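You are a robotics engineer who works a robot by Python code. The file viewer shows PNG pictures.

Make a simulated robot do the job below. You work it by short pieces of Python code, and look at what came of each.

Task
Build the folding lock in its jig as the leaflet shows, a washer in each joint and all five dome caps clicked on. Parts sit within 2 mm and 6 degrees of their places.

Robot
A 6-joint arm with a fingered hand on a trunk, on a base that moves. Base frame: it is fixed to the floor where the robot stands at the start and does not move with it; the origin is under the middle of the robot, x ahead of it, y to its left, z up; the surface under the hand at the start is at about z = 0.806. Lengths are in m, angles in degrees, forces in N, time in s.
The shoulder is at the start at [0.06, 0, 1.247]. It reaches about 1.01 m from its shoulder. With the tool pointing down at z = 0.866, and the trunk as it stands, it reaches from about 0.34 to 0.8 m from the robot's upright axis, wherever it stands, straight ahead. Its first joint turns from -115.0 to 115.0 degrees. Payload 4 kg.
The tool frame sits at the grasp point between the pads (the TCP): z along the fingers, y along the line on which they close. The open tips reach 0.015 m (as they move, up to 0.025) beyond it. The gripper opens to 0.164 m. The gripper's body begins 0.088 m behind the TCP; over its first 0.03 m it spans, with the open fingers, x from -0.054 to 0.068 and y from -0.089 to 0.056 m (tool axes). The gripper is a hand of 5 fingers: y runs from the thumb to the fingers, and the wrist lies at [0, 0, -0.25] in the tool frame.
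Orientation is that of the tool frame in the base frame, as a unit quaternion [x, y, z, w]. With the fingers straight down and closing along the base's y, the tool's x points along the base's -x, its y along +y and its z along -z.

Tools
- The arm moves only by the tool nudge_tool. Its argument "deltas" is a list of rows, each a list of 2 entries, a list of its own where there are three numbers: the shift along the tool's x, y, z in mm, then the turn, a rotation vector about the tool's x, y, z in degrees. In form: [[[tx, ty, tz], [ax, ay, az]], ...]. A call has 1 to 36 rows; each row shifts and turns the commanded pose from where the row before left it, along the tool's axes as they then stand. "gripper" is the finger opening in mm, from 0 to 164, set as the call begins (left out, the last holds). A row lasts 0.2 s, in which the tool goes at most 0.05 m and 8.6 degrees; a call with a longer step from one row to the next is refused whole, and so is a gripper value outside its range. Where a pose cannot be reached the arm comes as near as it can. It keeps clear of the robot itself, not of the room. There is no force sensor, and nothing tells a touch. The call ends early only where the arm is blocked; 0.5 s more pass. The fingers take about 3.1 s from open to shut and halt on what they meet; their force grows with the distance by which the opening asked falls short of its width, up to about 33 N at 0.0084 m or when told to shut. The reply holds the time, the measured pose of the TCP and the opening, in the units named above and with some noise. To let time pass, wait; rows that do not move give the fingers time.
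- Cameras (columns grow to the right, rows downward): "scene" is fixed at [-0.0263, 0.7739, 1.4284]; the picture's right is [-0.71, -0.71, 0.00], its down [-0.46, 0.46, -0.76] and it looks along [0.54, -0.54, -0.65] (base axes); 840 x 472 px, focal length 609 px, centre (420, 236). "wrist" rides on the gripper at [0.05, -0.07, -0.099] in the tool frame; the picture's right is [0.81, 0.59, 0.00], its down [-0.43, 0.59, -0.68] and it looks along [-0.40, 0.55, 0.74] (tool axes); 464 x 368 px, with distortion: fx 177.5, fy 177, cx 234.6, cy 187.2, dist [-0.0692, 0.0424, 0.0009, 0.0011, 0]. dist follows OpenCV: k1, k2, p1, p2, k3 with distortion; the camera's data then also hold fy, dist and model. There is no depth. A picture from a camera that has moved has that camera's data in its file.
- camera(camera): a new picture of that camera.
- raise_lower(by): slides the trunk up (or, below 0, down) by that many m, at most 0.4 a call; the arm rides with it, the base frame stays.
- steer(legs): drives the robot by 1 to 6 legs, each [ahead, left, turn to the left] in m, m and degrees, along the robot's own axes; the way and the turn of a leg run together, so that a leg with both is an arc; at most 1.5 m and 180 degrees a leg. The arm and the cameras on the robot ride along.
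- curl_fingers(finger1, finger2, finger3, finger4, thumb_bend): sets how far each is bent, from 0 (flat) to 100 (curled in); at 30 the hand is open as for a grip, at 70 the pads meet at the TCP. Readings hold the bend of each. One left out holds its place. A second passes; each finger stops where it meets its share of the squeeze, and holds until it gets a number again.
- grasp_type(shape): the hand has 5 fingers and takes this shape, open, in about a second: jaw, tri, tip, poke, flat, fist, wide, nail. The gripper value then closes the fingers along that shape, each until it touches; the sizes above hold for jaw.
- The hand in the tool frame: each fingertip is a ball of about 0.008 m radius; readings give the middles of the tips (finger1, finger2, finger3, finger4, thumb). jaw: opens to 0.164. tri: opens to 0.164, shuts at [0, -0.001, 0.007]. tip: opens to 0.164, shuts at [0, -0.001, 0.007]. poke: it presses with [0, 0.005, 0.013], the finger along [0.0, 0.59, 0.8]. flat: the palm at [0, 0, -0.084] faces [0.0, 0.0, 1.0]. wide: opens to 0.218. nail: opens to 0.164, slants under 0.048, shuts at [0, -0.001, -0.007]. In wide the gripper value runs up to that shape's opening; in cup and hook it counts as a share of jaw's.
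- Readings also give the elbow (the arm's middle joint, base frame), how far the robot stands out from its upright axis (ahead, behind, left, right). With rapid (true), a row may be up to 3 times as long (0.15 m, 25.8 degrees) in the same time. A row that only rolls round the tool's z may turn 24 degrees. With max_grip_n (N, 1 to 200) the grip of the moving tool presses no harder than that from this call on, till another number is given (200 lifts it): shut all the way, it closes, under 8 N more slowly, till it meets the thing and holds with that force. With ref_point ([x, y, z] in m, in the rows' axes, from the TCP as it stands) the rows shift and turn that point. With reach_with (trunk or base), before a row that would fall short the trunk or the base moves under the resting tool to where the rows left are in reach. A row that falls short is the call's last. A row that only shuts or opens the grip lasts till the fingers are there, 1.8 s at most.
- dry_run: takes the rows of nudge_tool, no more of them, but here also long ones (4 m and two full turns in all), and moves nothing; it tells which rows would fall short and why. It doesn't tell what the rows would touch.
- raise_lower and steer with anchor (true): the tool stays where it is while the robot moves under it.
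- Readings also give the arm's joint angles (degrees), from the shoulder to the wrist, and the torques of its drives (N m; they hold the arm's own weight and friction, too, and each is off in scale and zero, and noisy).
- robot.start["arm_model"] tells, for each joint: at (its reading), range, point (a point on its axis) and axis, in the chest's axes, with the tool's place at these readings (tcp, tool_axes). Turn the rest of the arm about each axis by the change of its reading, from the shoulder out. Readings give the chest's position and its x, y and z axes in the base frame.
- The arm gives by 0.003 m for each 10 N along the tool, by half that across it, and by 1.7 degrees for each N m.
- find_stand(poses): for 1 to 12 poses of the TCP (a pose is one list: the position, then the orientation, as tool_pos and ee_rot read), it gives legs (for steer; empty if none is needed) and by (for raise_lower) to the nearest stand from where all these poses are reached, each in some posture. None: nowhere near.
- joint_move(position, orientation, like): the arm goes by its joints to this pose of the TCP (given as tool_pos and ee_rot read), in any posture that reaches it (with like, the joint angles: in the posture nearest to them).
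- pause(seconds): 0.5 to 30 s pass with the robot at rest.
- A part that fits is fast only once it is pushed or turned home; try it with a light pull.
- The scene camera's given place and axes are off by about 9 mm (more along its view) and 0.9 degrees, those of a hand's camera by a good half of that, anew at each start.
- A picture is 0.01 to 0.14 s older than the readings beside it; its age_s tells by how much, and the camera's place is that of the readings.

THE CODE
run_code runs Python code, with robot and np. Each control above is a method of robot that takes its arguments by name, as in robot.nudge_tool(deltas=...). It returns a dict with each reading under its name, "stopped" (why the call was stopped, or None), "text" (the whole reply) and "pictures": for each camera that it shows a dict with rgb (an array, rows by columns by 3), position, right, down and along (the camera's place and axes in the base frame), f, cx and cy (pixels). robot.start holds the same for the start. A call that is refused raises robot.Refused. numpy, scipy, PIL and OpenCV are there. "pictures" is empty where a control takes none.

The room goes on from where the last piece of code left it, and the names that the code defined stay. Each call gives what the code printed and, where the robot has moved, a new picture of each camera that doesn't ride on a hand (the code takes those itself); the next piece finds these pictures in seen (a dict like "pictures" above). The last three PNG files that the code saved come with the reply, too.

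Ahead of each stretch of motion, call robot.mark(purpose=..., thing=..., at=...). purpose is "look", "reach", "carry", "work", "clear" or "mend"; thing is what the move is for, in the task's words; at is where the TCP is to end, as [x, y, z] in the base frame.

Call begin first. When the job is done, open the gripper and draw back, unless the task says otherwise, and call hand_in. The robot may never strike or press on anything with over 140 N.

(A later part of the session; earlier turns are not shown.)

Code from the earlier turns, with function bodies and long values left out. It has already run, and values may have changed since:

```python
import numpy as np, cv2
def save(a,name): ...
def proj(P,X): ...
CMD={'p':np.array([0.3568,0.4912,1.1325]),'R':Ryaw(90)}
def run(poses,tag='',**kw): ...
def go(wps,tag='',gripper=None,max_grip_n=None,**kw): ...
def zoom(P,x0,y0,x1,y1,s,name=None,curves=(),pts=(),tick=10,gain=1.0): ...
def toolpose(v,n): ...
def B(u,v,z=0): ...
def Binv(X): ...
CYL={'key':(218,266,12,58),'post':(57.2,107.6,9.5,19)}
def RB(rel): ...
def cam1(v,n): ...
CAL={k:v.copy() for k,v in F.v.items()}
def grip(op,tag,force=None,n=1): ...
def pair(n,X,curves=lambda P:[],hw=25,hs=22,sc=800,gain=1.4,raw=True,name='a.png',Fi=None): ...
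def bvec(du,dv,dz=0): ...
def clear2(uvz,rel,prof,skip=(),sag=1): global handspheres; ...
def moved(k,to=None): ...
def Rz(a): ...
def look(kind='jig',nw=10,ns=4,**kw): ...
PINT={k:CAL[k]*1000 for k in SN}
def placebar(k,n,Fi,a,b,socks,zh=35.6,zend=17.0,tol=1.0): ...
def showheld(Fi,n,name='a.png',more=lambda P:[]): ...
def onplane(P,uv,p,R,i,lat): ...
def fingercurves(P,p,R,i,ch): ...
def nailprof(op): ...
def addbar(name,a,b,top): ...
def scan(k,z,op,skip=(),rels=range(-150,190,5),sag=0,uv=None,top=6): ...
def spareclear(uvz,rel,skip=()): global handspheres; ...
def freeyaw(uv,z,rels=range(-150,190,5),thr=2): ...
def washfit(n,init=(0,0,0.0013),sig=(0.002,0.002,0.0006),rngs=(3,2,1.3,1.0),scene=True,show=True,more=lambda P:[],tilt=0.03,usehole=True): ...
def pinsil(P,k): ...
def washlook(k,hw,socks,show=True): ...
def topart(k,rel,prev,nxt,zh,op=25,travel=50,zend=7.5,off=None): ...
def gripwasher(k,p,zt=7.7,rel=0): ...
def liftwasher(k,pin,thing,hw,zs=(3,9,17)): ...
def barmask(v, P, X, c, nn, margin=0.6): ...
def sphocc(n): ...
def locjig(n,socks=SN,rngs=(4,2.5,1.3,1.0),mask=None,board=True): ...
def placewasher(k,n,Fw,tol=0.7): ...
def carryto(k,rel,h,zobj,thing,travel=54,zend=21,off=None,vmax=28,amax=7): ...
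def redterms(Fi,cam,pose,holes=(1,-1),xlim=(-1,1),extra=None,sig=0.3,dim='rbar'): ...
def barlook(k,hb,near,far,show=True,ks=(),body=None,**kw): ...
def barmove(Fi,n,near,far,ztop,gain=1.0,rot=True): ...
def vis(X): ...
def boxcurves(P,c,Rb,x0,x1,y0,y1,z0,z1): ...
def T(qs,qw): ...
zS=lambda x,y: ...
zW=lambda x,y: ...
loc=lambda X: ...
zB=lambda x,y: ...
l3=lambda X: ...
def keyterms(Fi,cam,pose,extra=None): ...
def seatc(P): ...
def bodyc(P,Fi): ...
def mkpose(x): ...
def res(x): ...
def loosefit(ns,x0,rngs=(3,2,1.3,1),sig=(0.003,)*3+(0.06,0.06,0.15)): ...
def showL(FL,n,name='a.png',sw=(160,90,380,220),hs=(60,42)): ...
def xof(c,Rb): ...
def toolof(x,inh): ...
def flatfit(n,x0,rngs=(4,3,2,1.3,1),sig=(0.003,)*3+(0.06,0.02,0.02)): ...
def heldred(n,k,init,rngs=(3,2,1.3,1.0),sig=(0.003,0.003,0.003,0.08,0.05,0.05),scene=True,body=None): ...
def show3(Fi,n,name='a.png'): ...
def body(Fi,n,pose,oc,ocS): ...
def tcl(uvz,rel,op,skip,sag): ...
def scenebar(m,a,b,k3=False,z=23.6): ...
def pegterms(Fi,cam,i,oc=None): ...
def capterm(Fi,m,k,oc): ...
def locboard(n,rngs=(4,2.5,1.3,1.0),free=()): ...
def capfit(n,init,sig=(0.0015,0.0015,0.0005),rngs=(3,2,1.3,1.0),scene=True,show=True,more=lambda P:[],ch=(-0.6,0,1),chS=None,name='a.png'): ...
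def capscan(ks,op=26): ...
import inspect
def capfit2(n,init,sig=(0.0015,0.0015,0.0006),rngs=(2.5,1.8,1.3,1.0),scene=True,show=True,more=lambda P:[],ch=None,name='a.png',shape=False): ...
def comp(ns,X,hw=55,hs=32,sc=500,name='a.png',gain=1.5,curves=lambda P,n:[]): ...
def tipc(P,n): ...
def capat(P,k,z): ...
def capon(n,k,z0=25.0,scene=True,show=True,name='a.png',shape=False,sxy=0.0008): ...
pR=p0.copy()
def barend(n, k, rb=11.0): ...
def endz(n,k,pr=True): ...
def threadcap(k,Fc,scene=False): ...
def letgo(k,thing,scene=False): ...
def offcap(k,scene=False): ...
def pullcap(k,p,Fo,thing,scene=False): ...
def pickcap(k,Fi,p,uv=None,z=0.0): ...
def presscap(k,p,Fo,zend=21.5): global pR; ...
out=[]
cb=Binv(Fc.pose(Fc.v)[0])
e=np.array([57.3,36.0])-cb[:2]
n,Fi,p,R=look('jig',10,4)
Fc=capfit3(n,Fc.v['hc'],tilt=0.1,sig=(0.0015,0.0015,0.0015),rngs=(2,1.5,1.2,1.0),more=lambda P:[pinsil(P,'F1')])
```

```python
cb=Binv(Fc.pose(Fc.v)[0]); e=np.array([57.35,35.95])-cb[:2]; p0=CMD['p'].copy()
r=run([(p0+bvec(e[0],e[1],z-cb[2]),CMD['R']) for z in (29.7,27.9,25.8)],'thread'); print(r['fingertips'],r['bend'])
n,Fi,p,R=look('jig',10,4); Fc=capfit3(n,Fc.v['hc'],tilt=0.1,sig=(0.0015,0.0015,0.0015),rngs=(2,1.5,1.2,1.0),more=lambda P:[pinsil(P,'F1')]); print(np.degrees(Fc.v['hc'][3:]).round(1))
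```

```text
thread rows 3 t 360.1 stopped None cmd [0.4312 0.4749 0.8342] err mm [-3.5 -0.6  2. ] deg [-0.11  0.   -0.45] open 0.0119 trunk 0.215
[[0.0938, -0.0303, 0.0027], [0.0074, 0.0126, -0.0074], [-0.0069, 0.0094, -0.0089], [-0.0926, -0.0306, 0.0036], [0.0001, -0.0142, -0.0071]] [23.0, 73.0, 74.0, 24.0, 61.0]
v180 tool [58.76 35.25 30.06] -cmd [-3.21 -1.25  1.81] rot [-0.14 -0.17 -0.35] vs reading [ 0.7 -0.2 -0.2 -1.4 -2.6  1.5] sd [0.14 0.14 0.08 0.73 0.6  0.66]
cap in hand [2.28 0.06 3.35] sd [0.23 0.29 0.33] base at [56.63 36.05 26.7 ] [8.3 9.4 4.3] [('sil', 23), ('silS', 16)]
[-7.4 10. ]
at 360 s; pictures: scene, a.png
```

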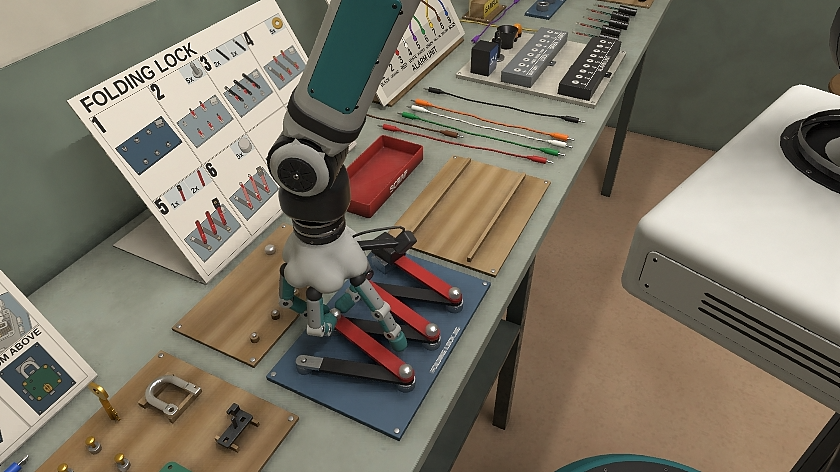

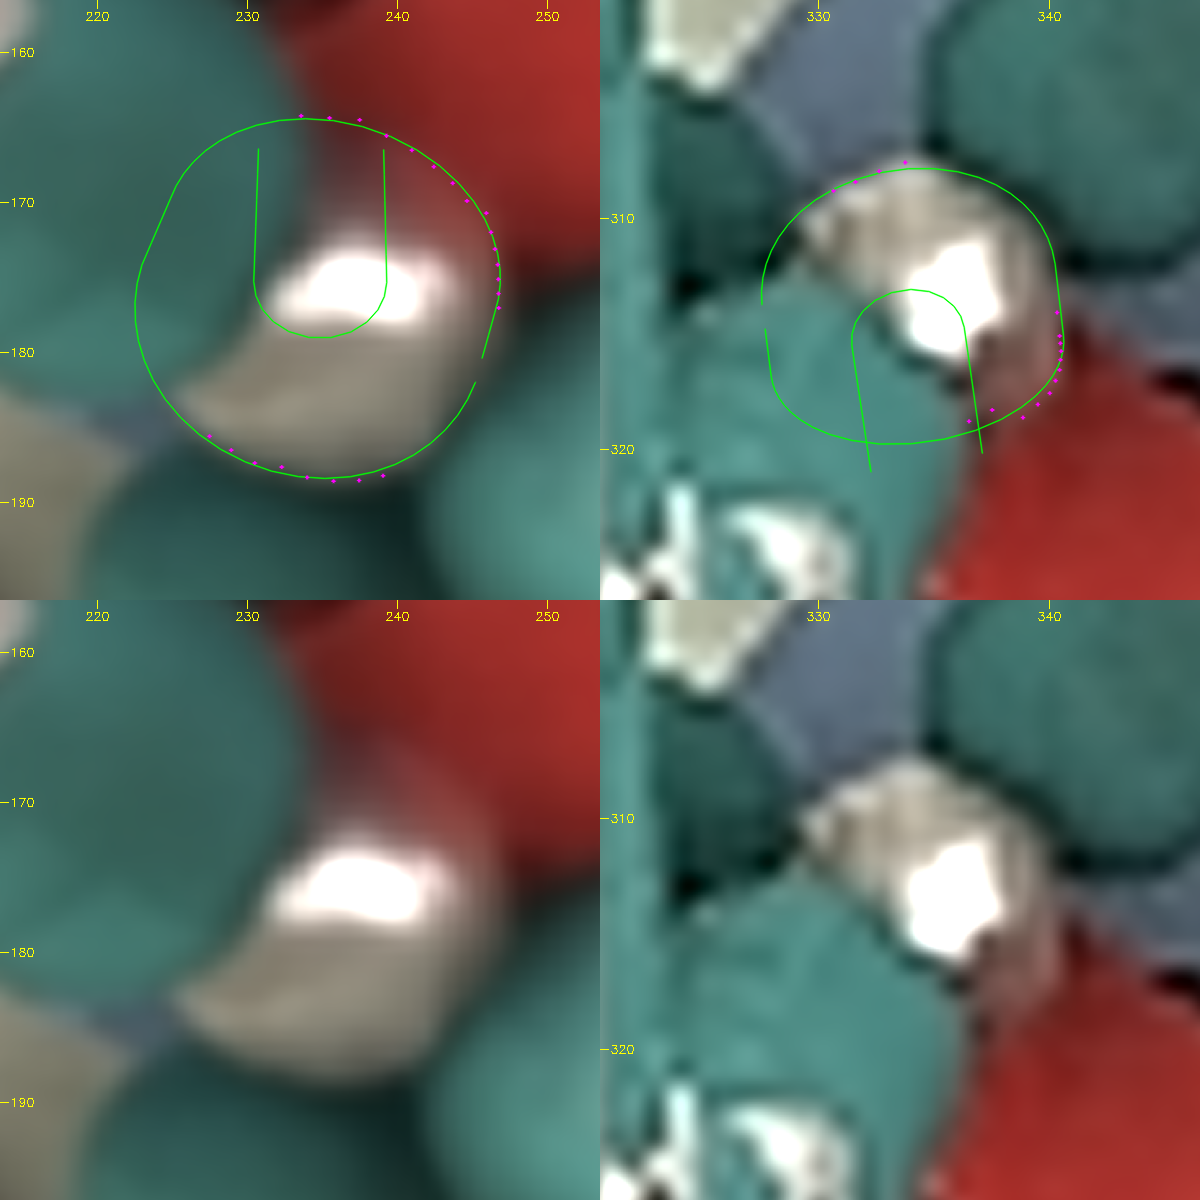

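```python
def letgo(k,thing,scene=False,z=40.3):
    robot.mark(purpose='work',thing=thing+': press on its top till it clicks',at=list(B(*PINT[k],34.5)))
    p0=CMD['p'].copy(); tb=Binv(toolpose(CAL,n)[0]); e=np.array(PINT[k])-tb[:2]
    r=run([(p0,CMD['R'])]+[(p0+bvec(e[0]*a,e[1]*a,(z-tb[2])*f),CMD['R']) for a,f in ((0,0.3),(0.5,0.75),(1,1))],'let go',gripper=21,max_grip_n=200)
    m,Fi,p,R=look('jig',10,4); return m,p,capon(m,k,z0=26,scene=scene,sxy=0.0005)
nfree,p,Fo=letgo('F1','fourth dome cap',scene=True)
```

```text
let go rows 4 t 362.2 stopped None cmd [0.4296 0.4749 0.8445] err mm [-1.9 -1.3  2.3] deg [-0.12 -0.11 -0.45] open 0.0203 trunk 0.215
v181 tool [57.97 35.37 40.23] -cmd [-2.42 -1.48  1.74] rot [-0.03 -0.14 -0.34] vs reading [-0.3 -0.6  0.9  1.  -0.8  1.4] sd [0.15 0.15 0.08 0.86 0.66 0.69]
cap on F1 [57.5  36.11 25.52] sd [0.15 0.12 0.2 ] [8.3 9.4 4.3] [('sil', 34), ('silS', 28)]
at 362 s; pictures: scene, a.png
```

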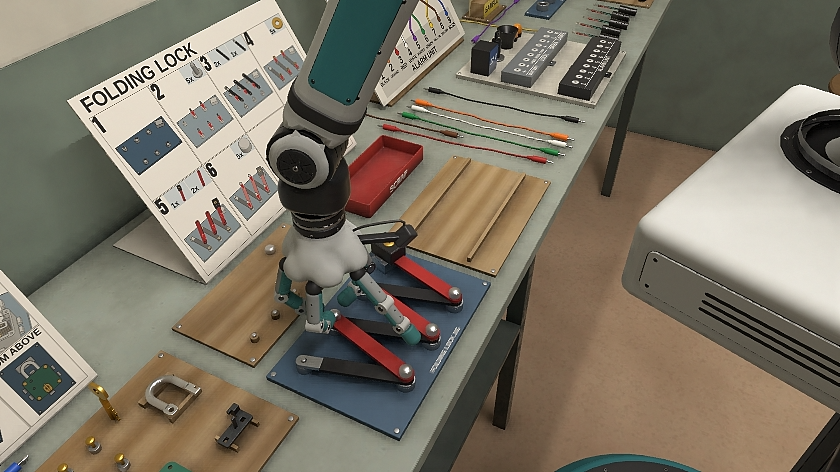

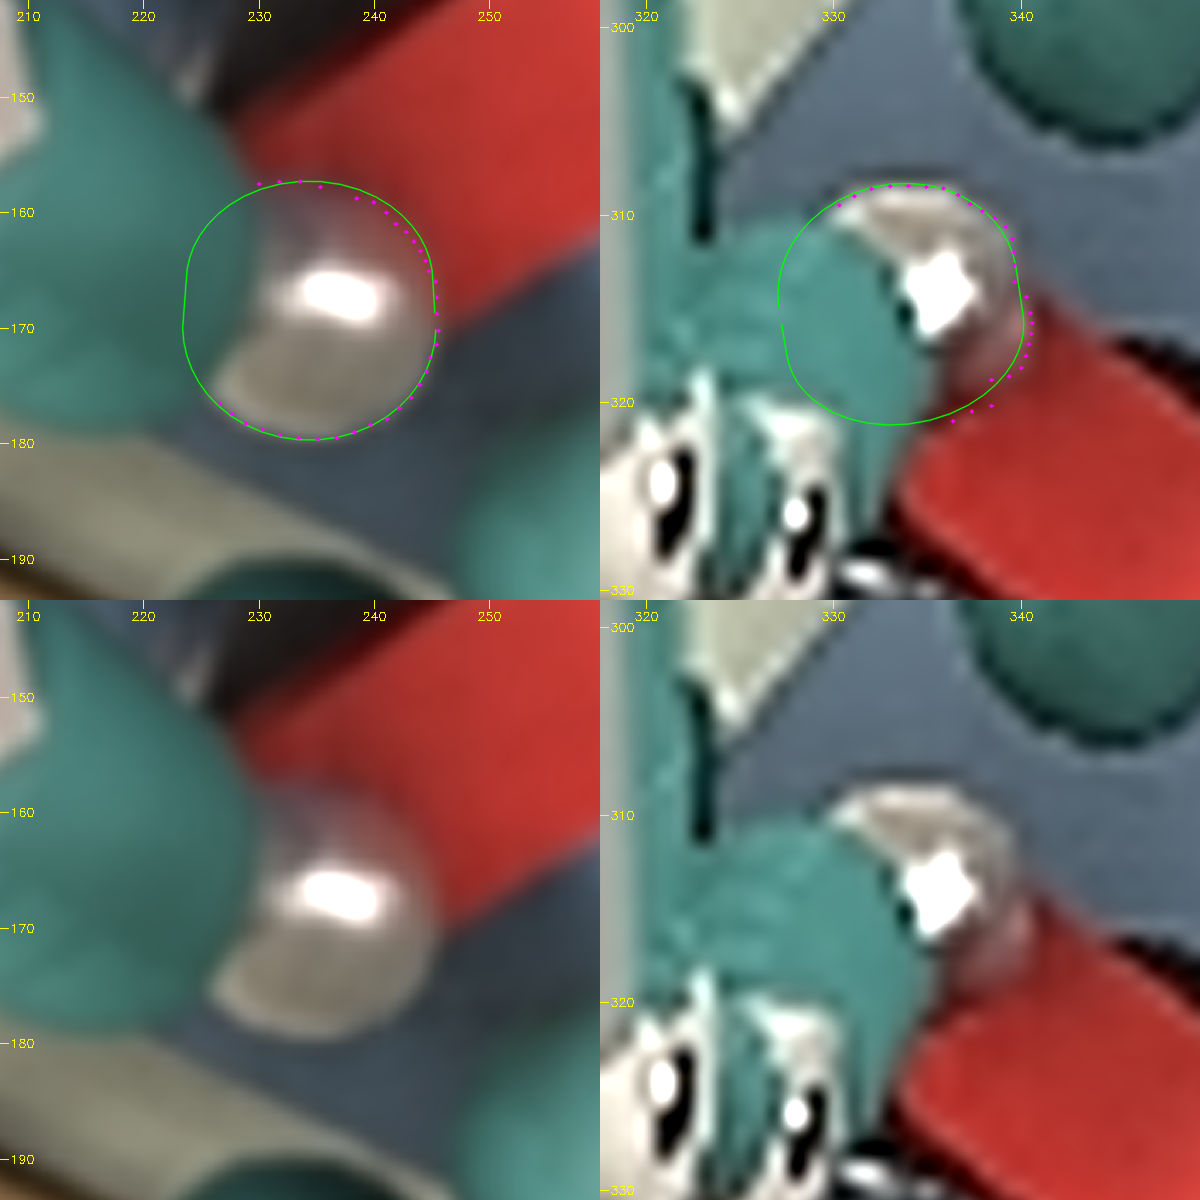

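```python
src=inspect.getsource(capon).replace("def capon(n,k,","def capon2(n,k,tilt=0.15,").replace("0.002,0.02,0.02]","0.002,tilt,tilt]")
exec(src)
for nn_,k in ((nfree,'F1'),('v152','N3'),('v154','N3'),('v171','N1'),('v173','N1')):
    F=capon2(nn_,k,z0=25.5,show=nn_==nfree); ax=F.pose(F.v)[1]; print('  axis lean (u,v) deg',np.degrees((Binv(B(0,0,0)+ax*0.001)-Binv(B(0,0,0)))[:2]).round(1),np.degrees(F.sd['cp'][3:]).round(1))
```

```text
cap on F1 [57.04 36.31 25.72] sd [0.19 0.22 0.21] [8.3 9.4 4.3] [('sil', 35), ('silS', 28)]
  axis lean (u,v) deg [ 8.5 -4.5] [3.4 1.9]
cap on N3 [-67.37 -71.25  26.  ] sd [0.26 0.11 0.26] [8.3 9.4 4.3] [('sil', 36), ('silS', 30)]
  axis lean (u,v) deg [-5.3 -1.3] [2.3 4.3]
cap on N3 [-67.35 -72.22  24.97] sd [0.25 0.19 0.21] [8.3 9.4 4.3] [('sil', 34), ('silS', 33)]
  axis lean (u,v) deg [-3.4  0.3] [3.4 3.2]
cap on N1 [-67.8   71.66  26.46] sd [0.37 0.35 0.51] [8.3 9.4 4.3] [('sil', 34), ('silS', 37)]
  axis lean (u,v) deg [-0.6  2. ] [3.1 3.2]
cap on N1 [-67.95  71.73  25.33] sd [0.37 0.34 0.49] [8.3 9.4 4.3] [('sil', 35), ('silS', 39)]
  axis lean (u,v) deg [-4.2  4.5] [3.4 4.2]
at 362 s; pictures: a.png
```

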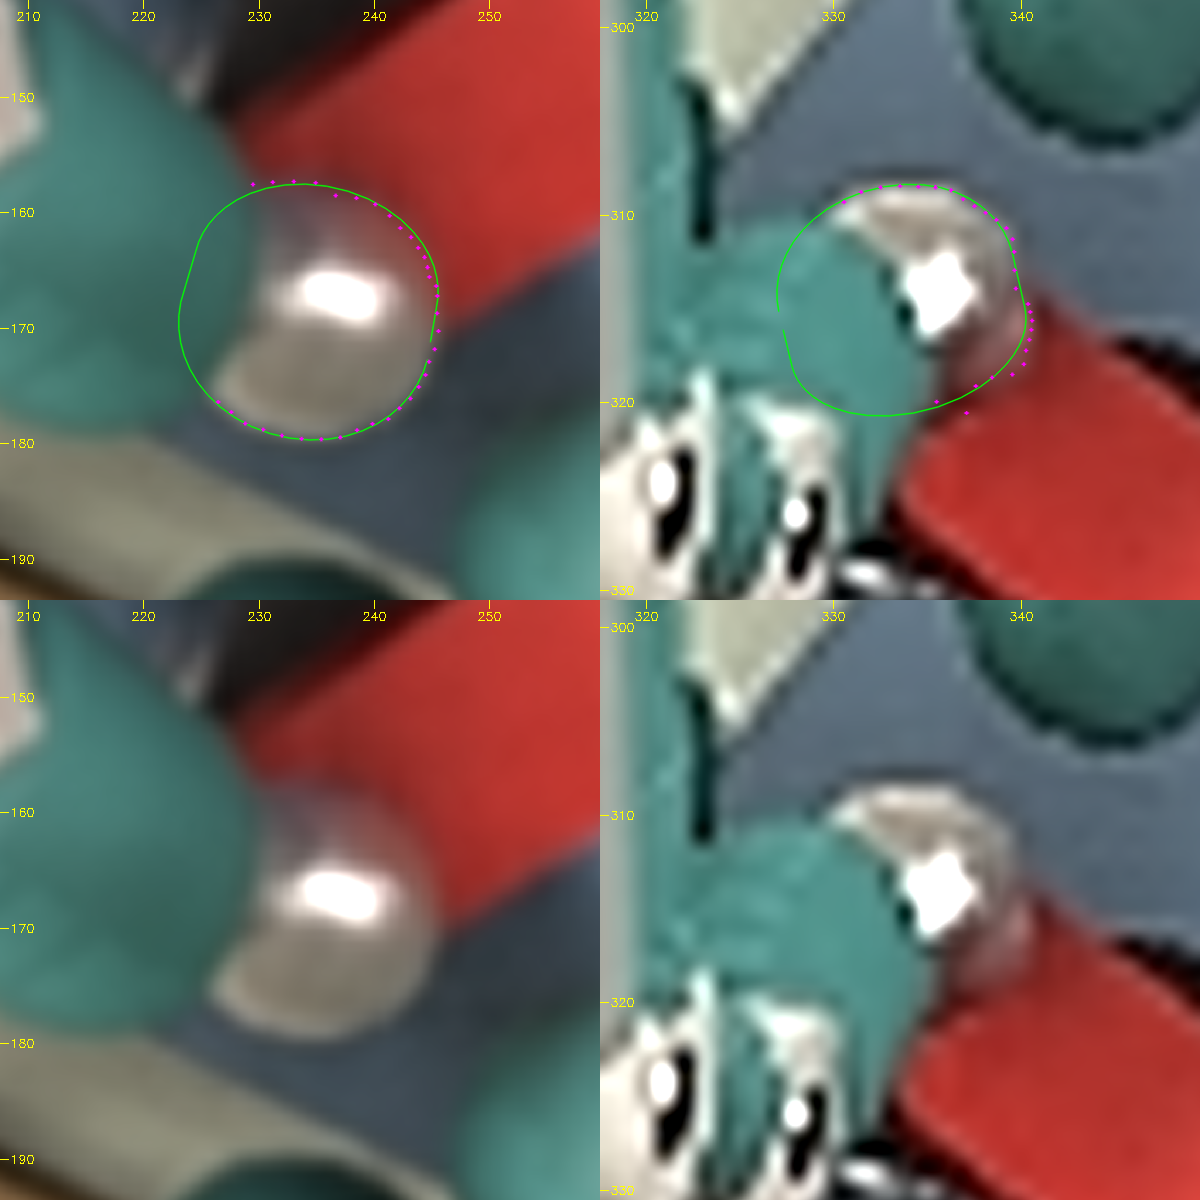

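```python
def presscap(k,p,tgt,zend=22.0):
    global pR
    tb=Binv(p); e=np.array(tgt)-tb[:2]; pR=CMD['p']+bvec(e[0],e[1],0); D=tb[2]-zend
    r=run([(CMD['p'].copy(),CMD['R'])]+[(pR+bvec(-0.6*z/18,-0.5*z/18,-z*D/18),CMD['R']) for z in (2,4.5,7,10,13,16,18)],'press',gripper=0,max_grip_n=200); print(r['fingertips'],r['bend'],r['joint torques'])
    m,Fi,p,R=look('jig',10,4); return m
npress=presscap('F1',p,(56.5,36.2))
r=run([(pR+bvec(0,0,z),CMD['R']) for z in (-13,-7,-2,0)],'off'); r=grip(21,'open')
nclick,Fi,p,R=look('jig',10,4); Fo=capon(nclick,'F1',show=False,sxy=0.0005)
def lean(F): ax=F.pose(F.v)[1]; print('  axis lean (u,v) deg',np.degrees((Binv(B(0,0,0)+ax*0.001)-Binv(B(0,0,0)))[:2]).round(1),np.degrees(F.sd['cp'][3:]).round(1))
lean(capon2(nclick,'F1',show=False))
comp([nfree,npress,nclick],B(*PINT['F1'],26),hw=24,hs=15,sc=560,curves=lambda P,n:[capat(P,'F1',25.7)])
```

```text
press rows 8 t 364.9 stopped None cmd [0.4276 0.4746 0.8262] err mm [-2.7 -1.8  9.1] deg [-0.12 -0.11 -0.45] open 0.0 trunk 0.215
[[0.0903, -0.0291, 0.0051], [0.004, -0.0074, -0.0114], [-0.0041, -0.0061, -0.0133], [-0.0904, -0.0283, 0.005], [-0.0001, 0.0109, -0.0221]] [27.0, 80.0, 80.0, 26.0, 96.0] [0.09, -15.42, -0.25, -5.92, 0.05, -0.47, -0.1]
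v182 tool [54.81 36.3  29.64] -cmd [-3.64 -1.25  9.37] rot [-0.18 -0.03 -0.43] vs reading [-3.5 -0.  -1.1 -3.8  3.5  0.1] sd [0.16 0.2  0.1  1.1  0.72 0.88]
off rows 4 t 368.5 stopped None cmd [0.428  0.4753 0.8445] err mm [-3.9 -1.3  8.2] deg [-0.12 -0.11 -0.45] open 0.0 trunk 0.215
open rows 1 t 369.6 stopped None cmd [0.428  0.4753 0.8445] err mm [-3.9 -1.5  8. ] deg [-0.12 -0.11 -0.45] open 0.0199 trunk 0.215
v183 tool [56.38 36.43 46.45] -cmd [-2.6  -1.3   7.96] rot [-0.11 -0.16 -0.35] vs reading [ 0.9 -0.2  0.2  0.2 -1.8  1. ] sd [0.15 0.09 0.07 0.61 0.61 0.58]
cap on F1 [58.25 35.85 26.16] sd [0.15 0.12 0.21] [8.3 9.4 4.3] [('sil', 31), ('silS', 26)]
cap on F1 [58.62 35.8  26.04] sd [0.23 0.28 0.24] [8.3 9.4 4.3] [('sil', 31), ('silS', 25)]
  axis lean (u,v) deg [-5.1  1.2] [4.7 3. ]
at 370 s; pictures: scene, a.png
```

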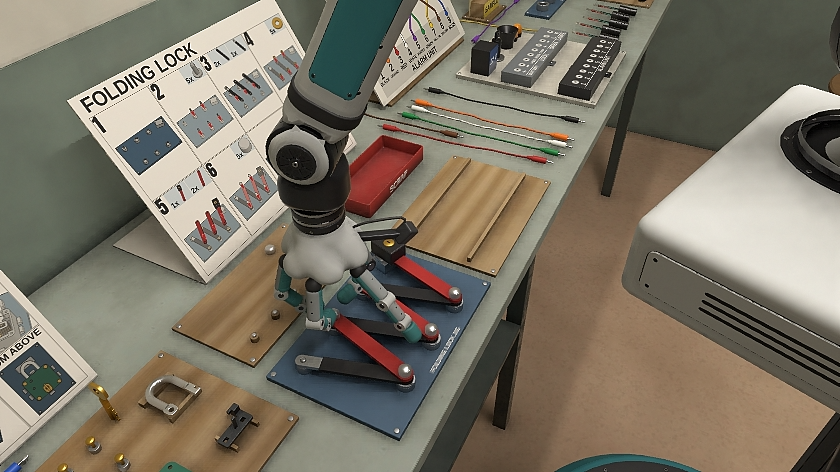

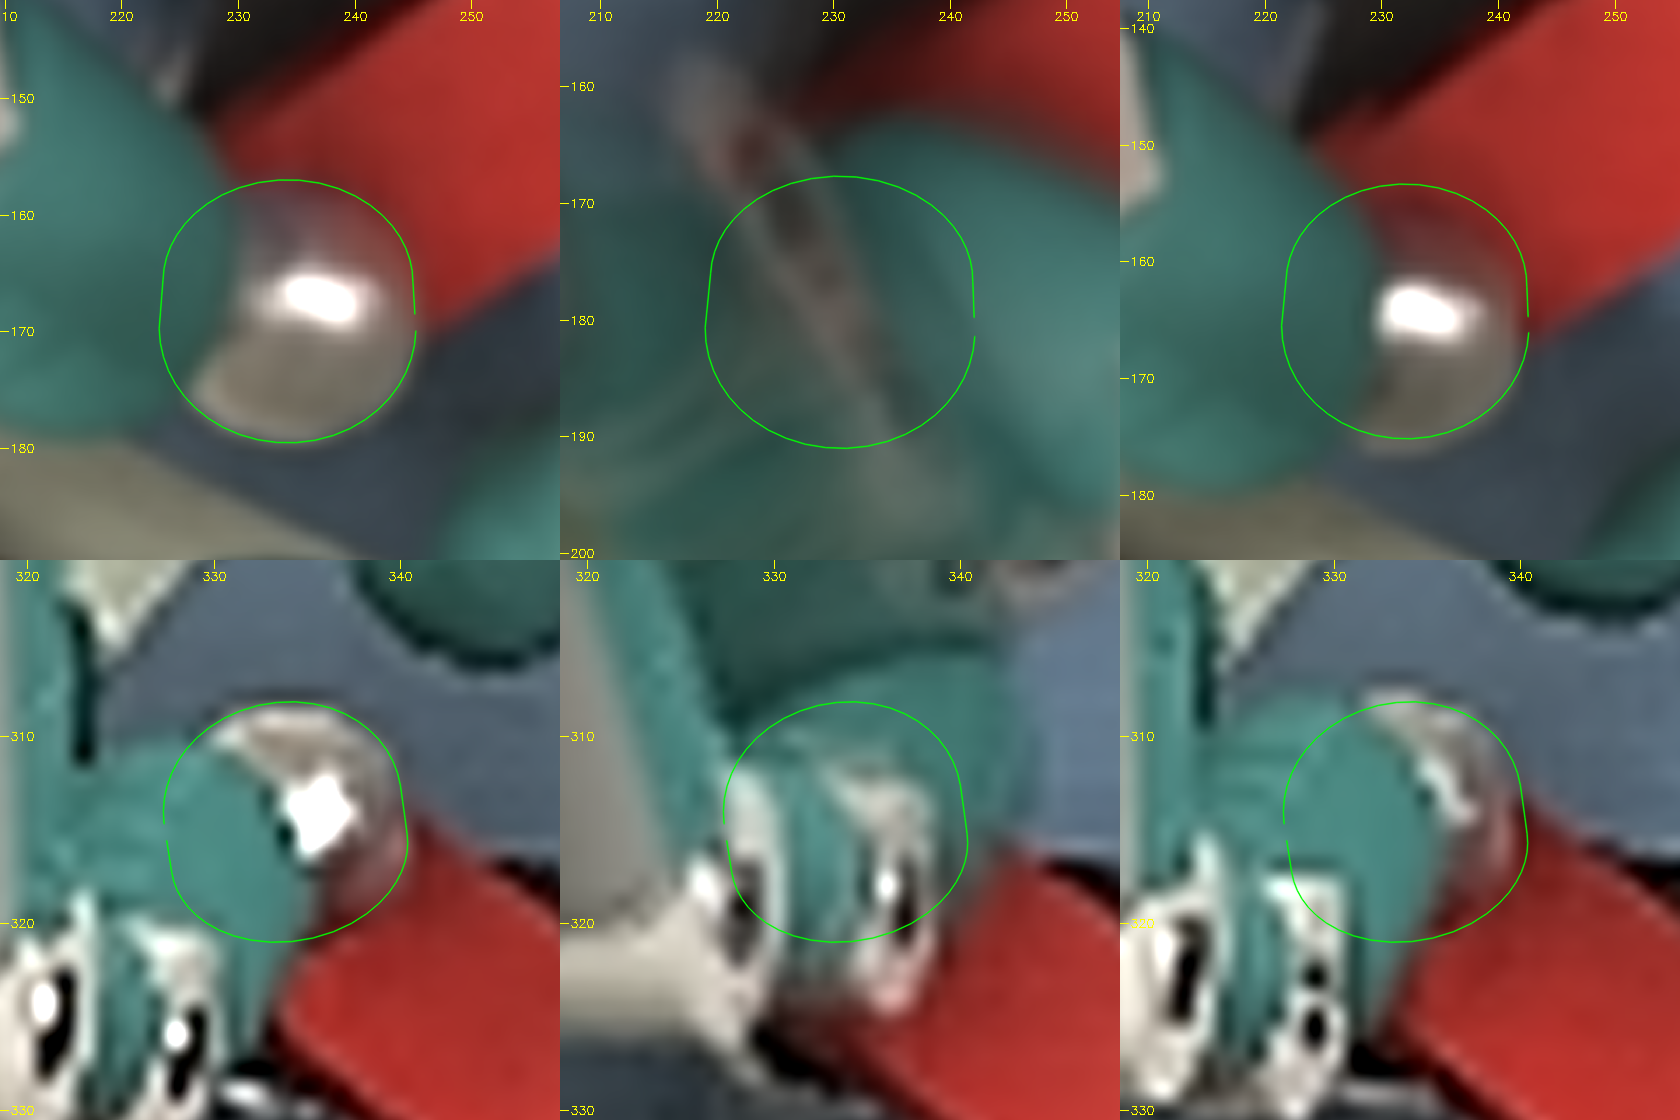

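```python
CMD['p']=CMD['p']+np.array([0,0,0.0063])
CYL['capF1']=(*PINT['F1'],8.3,35.5)
uv=CAL['C4']*1000
print([(rel,round(clear2([*uv,0.5],rel,nailprof(26),('C4','C4t'),1)[0][0],1)) for rel in range(-12,135,4)])
print([(rel,spareclear([*PINT['F2'],27],rel)[:2]) for rel in range(-30,135,5) if spareclear([*PINT['F2'],27],rel)[0]>-2])
```

```text
[(-12, 0.8), (-8, 2.5), (-4, 4.4), (0, 6.5), (4, 4.4), (8, 2.5), (12, 0.8), (16, -0.6), (20, -1.8), (24, -2.7), (28, -3.3), (32, -4.3), (36, -10.2), (40, -10.2), (44, -10.1), (48, -10.2), (52, -10.2), (56, -10.2), (60, -10.3), (64, -10.4), (68, -10.6), (72, -10.7), (76, -10.7), (80, -10.9), (84, -10.9), (88, -11.0), (92, -11.0), (96, -11.0), (100, -11.0), (104, -11.0), (108, -11.0), (112, -11.0), (116, -11.0), (120, -11.0), (124, -11.0), (128, -11.0), (132, -10.9)]
[(70, (2.1, 'R2_4')), (75, (0.5, 'pegtip4')), (130, (-0.9, 'R3_10'))]
at 370 s; pictures: none, as the robot has not moved
```

```python
u,v=CAL['C4']*1000; robot.mark(purpose='reach',thing='fifth dome cap',at=list(B(u,v,0.4)))
p0=CMD['p'].copy(); top=B(0,0,50)[2]; tgt=B(u,v,12)-bvec(-2.4,-0.3,1.7)
r=go([([p0[0]+0.01,p0[1],top],None),([tgt[0],tgt[1],top],RB(0)),(tgt,None)],'over C4',gripper=26,vmax=35,amax=10,blend=0.012); print(r['fingertips'],r['bend'])
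n,Fi,p,R=look('board',10,3,free=('C4',)); print(Fi.v['C4']*1000, Fi.sd['C4']*1000)
pair(n,B(*(Fi.v['C4']*1000),3),Fi=Fi,hw=60,hs=45,sc=700,gain=1.5,raw=False)
```

```text
over C4 rows 14 t 372.7 stopped None cmd [0.6243 0.4466 0.8163] err mm [-2.  -2.7  0.7] deg [-0.23 -0.12 -0.5 ] open 0.0254 trunk 0.215
[[0.1127, -0.0379, -0.0114], [0.0117, 0.0166, -0.0068], [-0.0126, 0.0168, -0.0075], [-0.1089, -0.0348, -0.0066], [-0.0005, -0.0209, -0.008]] [0.0, 70.0, 70.0, 8.0, 58.0]
C4 [235.13 -52.2 ] was [234.43 -51.91]
v184 tool [234.08 -52.52  10.77] -cmd [-2.32 -1.72  0.47] rot [-0.23 -0.2  -0.59] vs reading [-0.2  0.7 -0.1 -0.8  0.2 -1.1] sd [0.06 0.12 0.09 1.01 1.39 1.1 ]
[235.1347536  -52.20069949] [0.17413693 0.15808434]
at 373 s; pictures: scene, a.png
```

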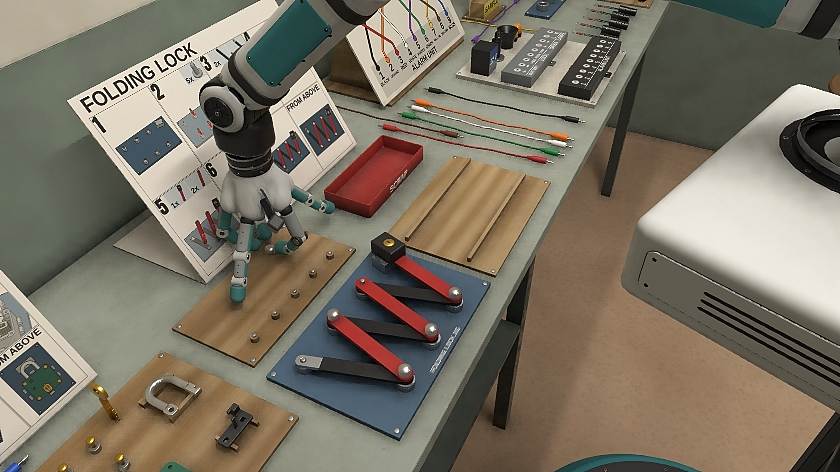

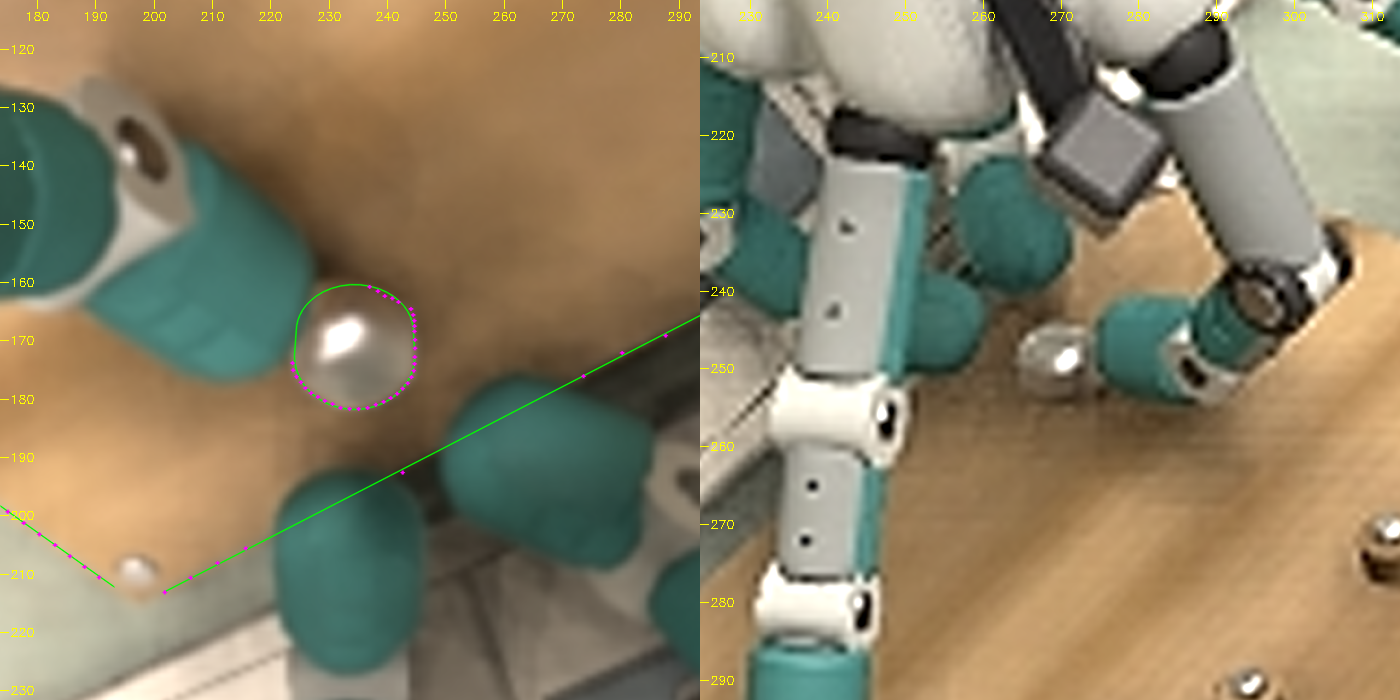

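```python
n,Fc=pickcap('C4',Fi,p,uv=(234.9,-52.1),z=-1.8)
```

```text
down rows 4 t 374.0 stopped None cmd [0.6249 0.4473 0.8037] err mm [-2.3 -3.6  1.8] deg [-0.2  -0.28 -0.41] open 0.0256 trunk 0.215
pinch rows 1 t 374.7 stopped None cmd [0.6249 0.4473 0.8037] err mm [-2.7 -3.7  1.6] deg [-0.2  -0.28 -0.41] open 0.0147 trunk 0.215
[[0.0084, 0.0123, -0.008], [-0.0073, 0.0114, -0.0087]] [-0.0007, -0.0147, -0.0087] [0.0, 72.0, 73.0, 8.0, 61.0]
v185 tool [ 2.348e+02 -5.286e+01 -7.000e-02] -cmd [-2.18 -2.48  2.2 ] rot [-0.21 -0.27 -0.48] vs reading [ 0.3  0.4 -0.3  0.7  0.2  0.4] sd [0.05 0.12 0.08 0.91 1.34 1.09]
cap in hand [ 0.87 -0.24  1.43] sd [0.31 0.45 0.52] base at [234.58 -52.    -1.51] [8.3 9.4 4.3] [('sil', 16)]
at 375 s; pictures: scene, a.png
```

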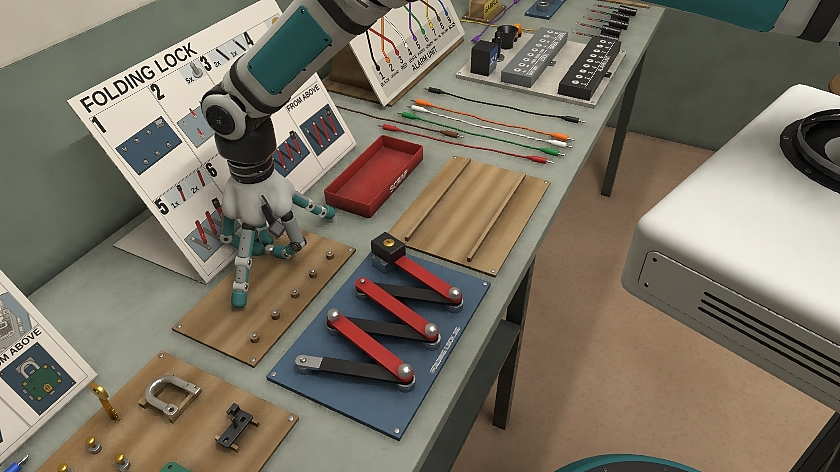

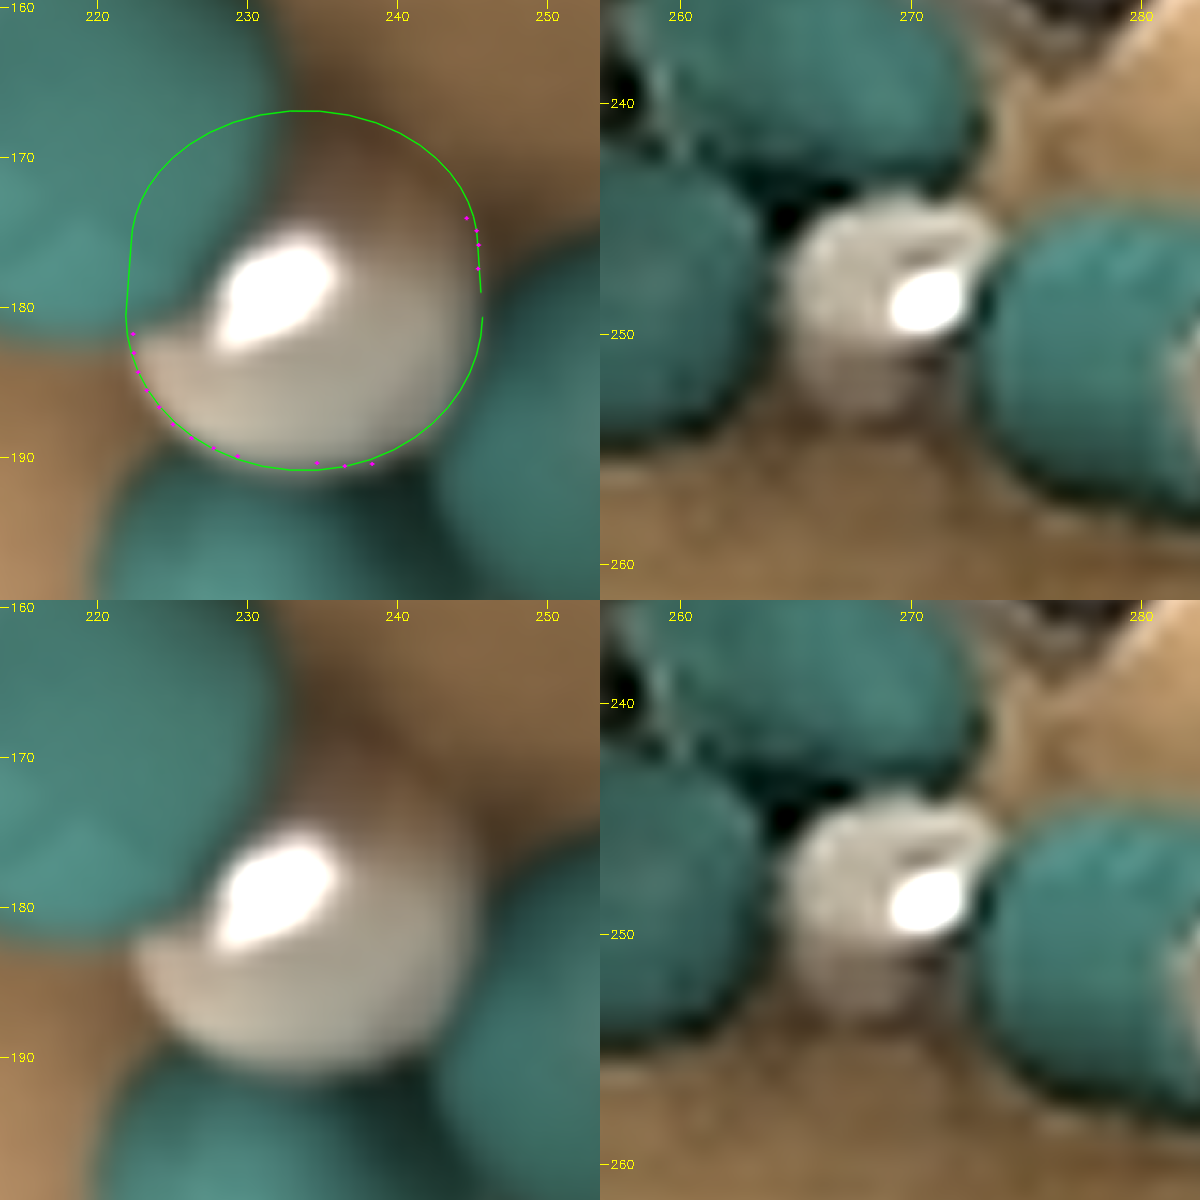

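```python
moved('C4'); CYL.pop('C4t',None)
skip=tuple(k for k in CYL if k.startswith(('R2_','K3_','sockF2','pinF2','K2_','R1_')))
for op in (12,21): print(op,clear2([*PINT['F2'],26],71,nailprof(op),skip,1))
cl=clear2([*PINT['F2'],26],71,nailprof(21),skip,1)[0][0]
if cl>0:
    hc=np.array([0.0008,0.0,0.0021])
    carryto('F2',71,hc,33.6,'fifth dome cap',travel=56,zend=27.5,off=bvec(-2.4,-2.0,0.8),amax=6)
    n,Fi,p,R=look('jig',10,4)
    Fc=capfit3(n,hc,tilt=0.05,sig=(0.0015,0.0015,0.0015),more=lambda P:[pinsil(P,'F2')])
```

```text
12 [(2.0, 'body2', 4), (7.9, 'body1', 4)]
21 [(-0.6, 'body2', 4), (5.3, 'body1', 4)]
at 375 s; pictures: none, as the robot has not moved
```

```python
print(CYL['body2'],CYL['body1'])
for rel in (60,63,66,68,70):
    print(rel,[clear2([*PINT['F2'],z],rel,nailprof(op),skip,1)[0] for op,z in((12,28),(20,28),(20,26))],spareclear([*PINT['F2'],28],rel))
```

```text
(np.float64(44.0285625477748), np.float64(-95.59573482436376), 8.5, 43.5) (np.float64(41.821143967965334), np.float64(-103.28516284038105), 8.5, 43.5)
60 [(-2.8, 'capN2', 0), (-2.8, 'capN2', 0), (-3.7, 'capN2', 0)] (-10.2, 'R2_3', 0)
63 [(1.4, 'capN2', 0), (1.4, 'capN2', 0), (0.9, 'capN2', 0)] (-8.8, 'R2_4', 0)
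66 [(4.8, 'body2', 4), (2.6, 'body2', 4), (1.5, 'body2', 4)] (-4.1, 'R2_4', 0)
68 [(4.1, 'body2', 4), (1.8, 'body2', 4), (0.6, 'body2', 4)] (-1.0, 'R2_4', 0)
70 [(3.5, 'body2', 4), (1.1, 'body2', 4), (-0.1, 'body2', 4)] (2.1, 'R2_4', 0)
at 375 s; pictures: none, as the robot has not moved
```

```python
hc=np.array([0.0008,0.0,0.0021])
carryto('F2',69,hc,33.6,'fifth dome cap',travel=56,zend=27.5,off=bvec(-2.4,-2.0,0.8),amax=6)
n,Fi,p,R=look('jig',10,4)
Fc=capfit3(n,hc,tilt=0.05,sig=(0.0015,0.0015,0.0015),more=lambda P:[pinsil(P,'F2')])
```

```text
carry rows 16 t 378.4 stopped None cmd [0.4512 0.408  0.8409] err mm [-4.  -1.6  1. ] deg [ 0.12  0.11 -0.74] open 0.0127 trunk 0.215
[[0.093, -0.0305, 0.0024], [0.0082, 0.0107, -0.0087], [-0.0083, 0.0109, -0.0077], [-0.094, -0.031, 0.0026], [0.0, -0.0138, -0.0088]] [24.0, 73.0, 73.0, 23.0, 61.0]
v186 tool [ 56.57 -35.61  36.03] -cmd [-3.2  -2.38  1.13] rot [ 0.17 -0.07 -0.76] vs reading [ 0.9 -0.7  0.6  0.5 -2.9 -0.5] sd [0.49 0.23 0.18 1.48 0.89 1.19]
cap in hand [0.59 0.42 4.24] sd [0.22 0.28 0.34] base at [ 56.19 -34.99  31.8 ] [8.3 9.4 4.3] [('sil', 21), ('silS', 15)]
at 378 s; pictures: scene, a.png
```

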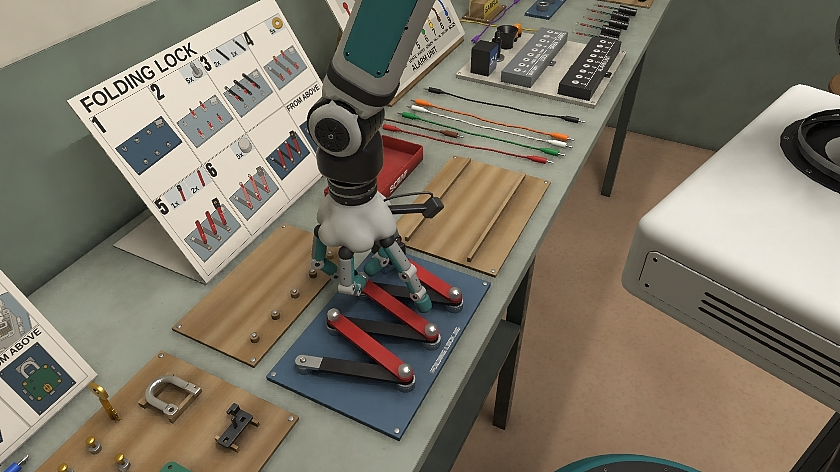

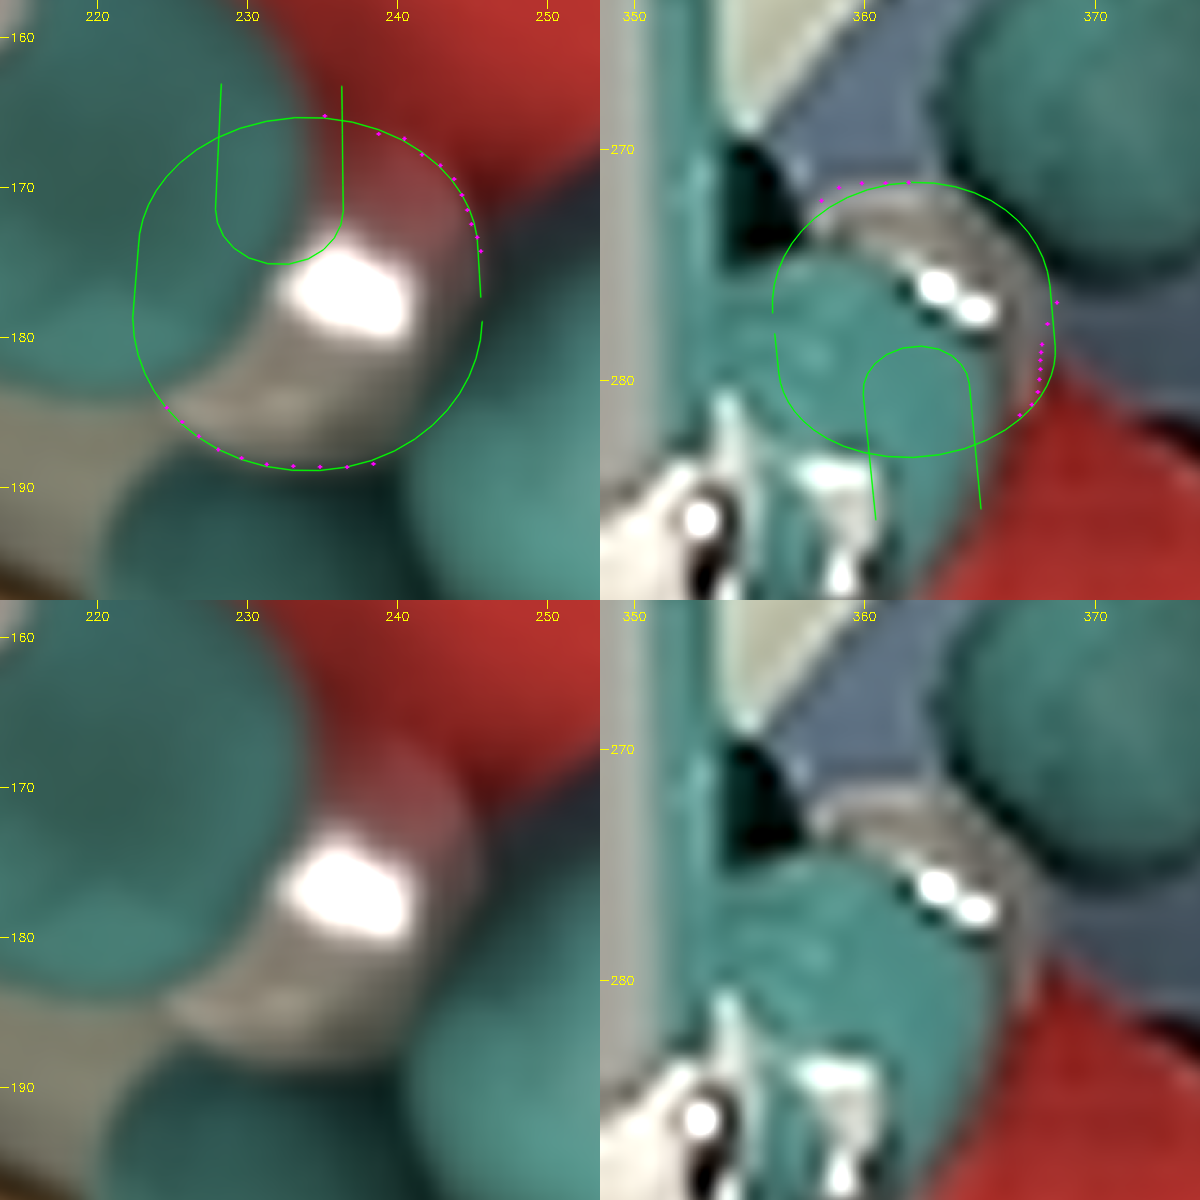

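```python
cb=Binv(Fc.pose(Fc.v)[0]); e=np.array([57.1,-36.25])-cb[:2]
run([(CMD['p']+bvec(e[0],e[1],30.8-cb[2]),CMD['R'])],'align')
n,Fi,p,R=look('jig',12,6); Fc=capfit3(n,Fc.v['hc'],tilt=0.05,sig=(0.001,0.001,0.0012),rngs=(2,1.5,1.2,1.0),more=lambda P:[pinsil(P,'F2')]); print(np.degrees(Fc.v['hc'][3:]).round(1))
```

```text
align rows 1 t 378.8 stopped None cmd [0.4525 0.4071 0.8399] err mm [-2.1 -1.9  1.4] deg [-0.35 -0.22 -0.16] open 0.0122 trunk 0.215
v187 tool [ 57.86 -36.05  35.53] -cmd [-3.1  -1.48  1.63] rot [-0.3  -0.29 -0.3 ] vs reading [-0.3  0.3 -0.1  0.5 -1.3 -0.6] sd [0.48 0.23 0.18 1.53 0.89 1.19]
cap in hand [0.74 0.5  4.34] sd [0.22 0.28 0.33] base at [ 57.37 -35.34  31.18] [8.3 9.4 4.3] [('sil', 23), ('silS', 12)]
[-0.1  1.1]
at 379 s; pictures: scene, a.png
```

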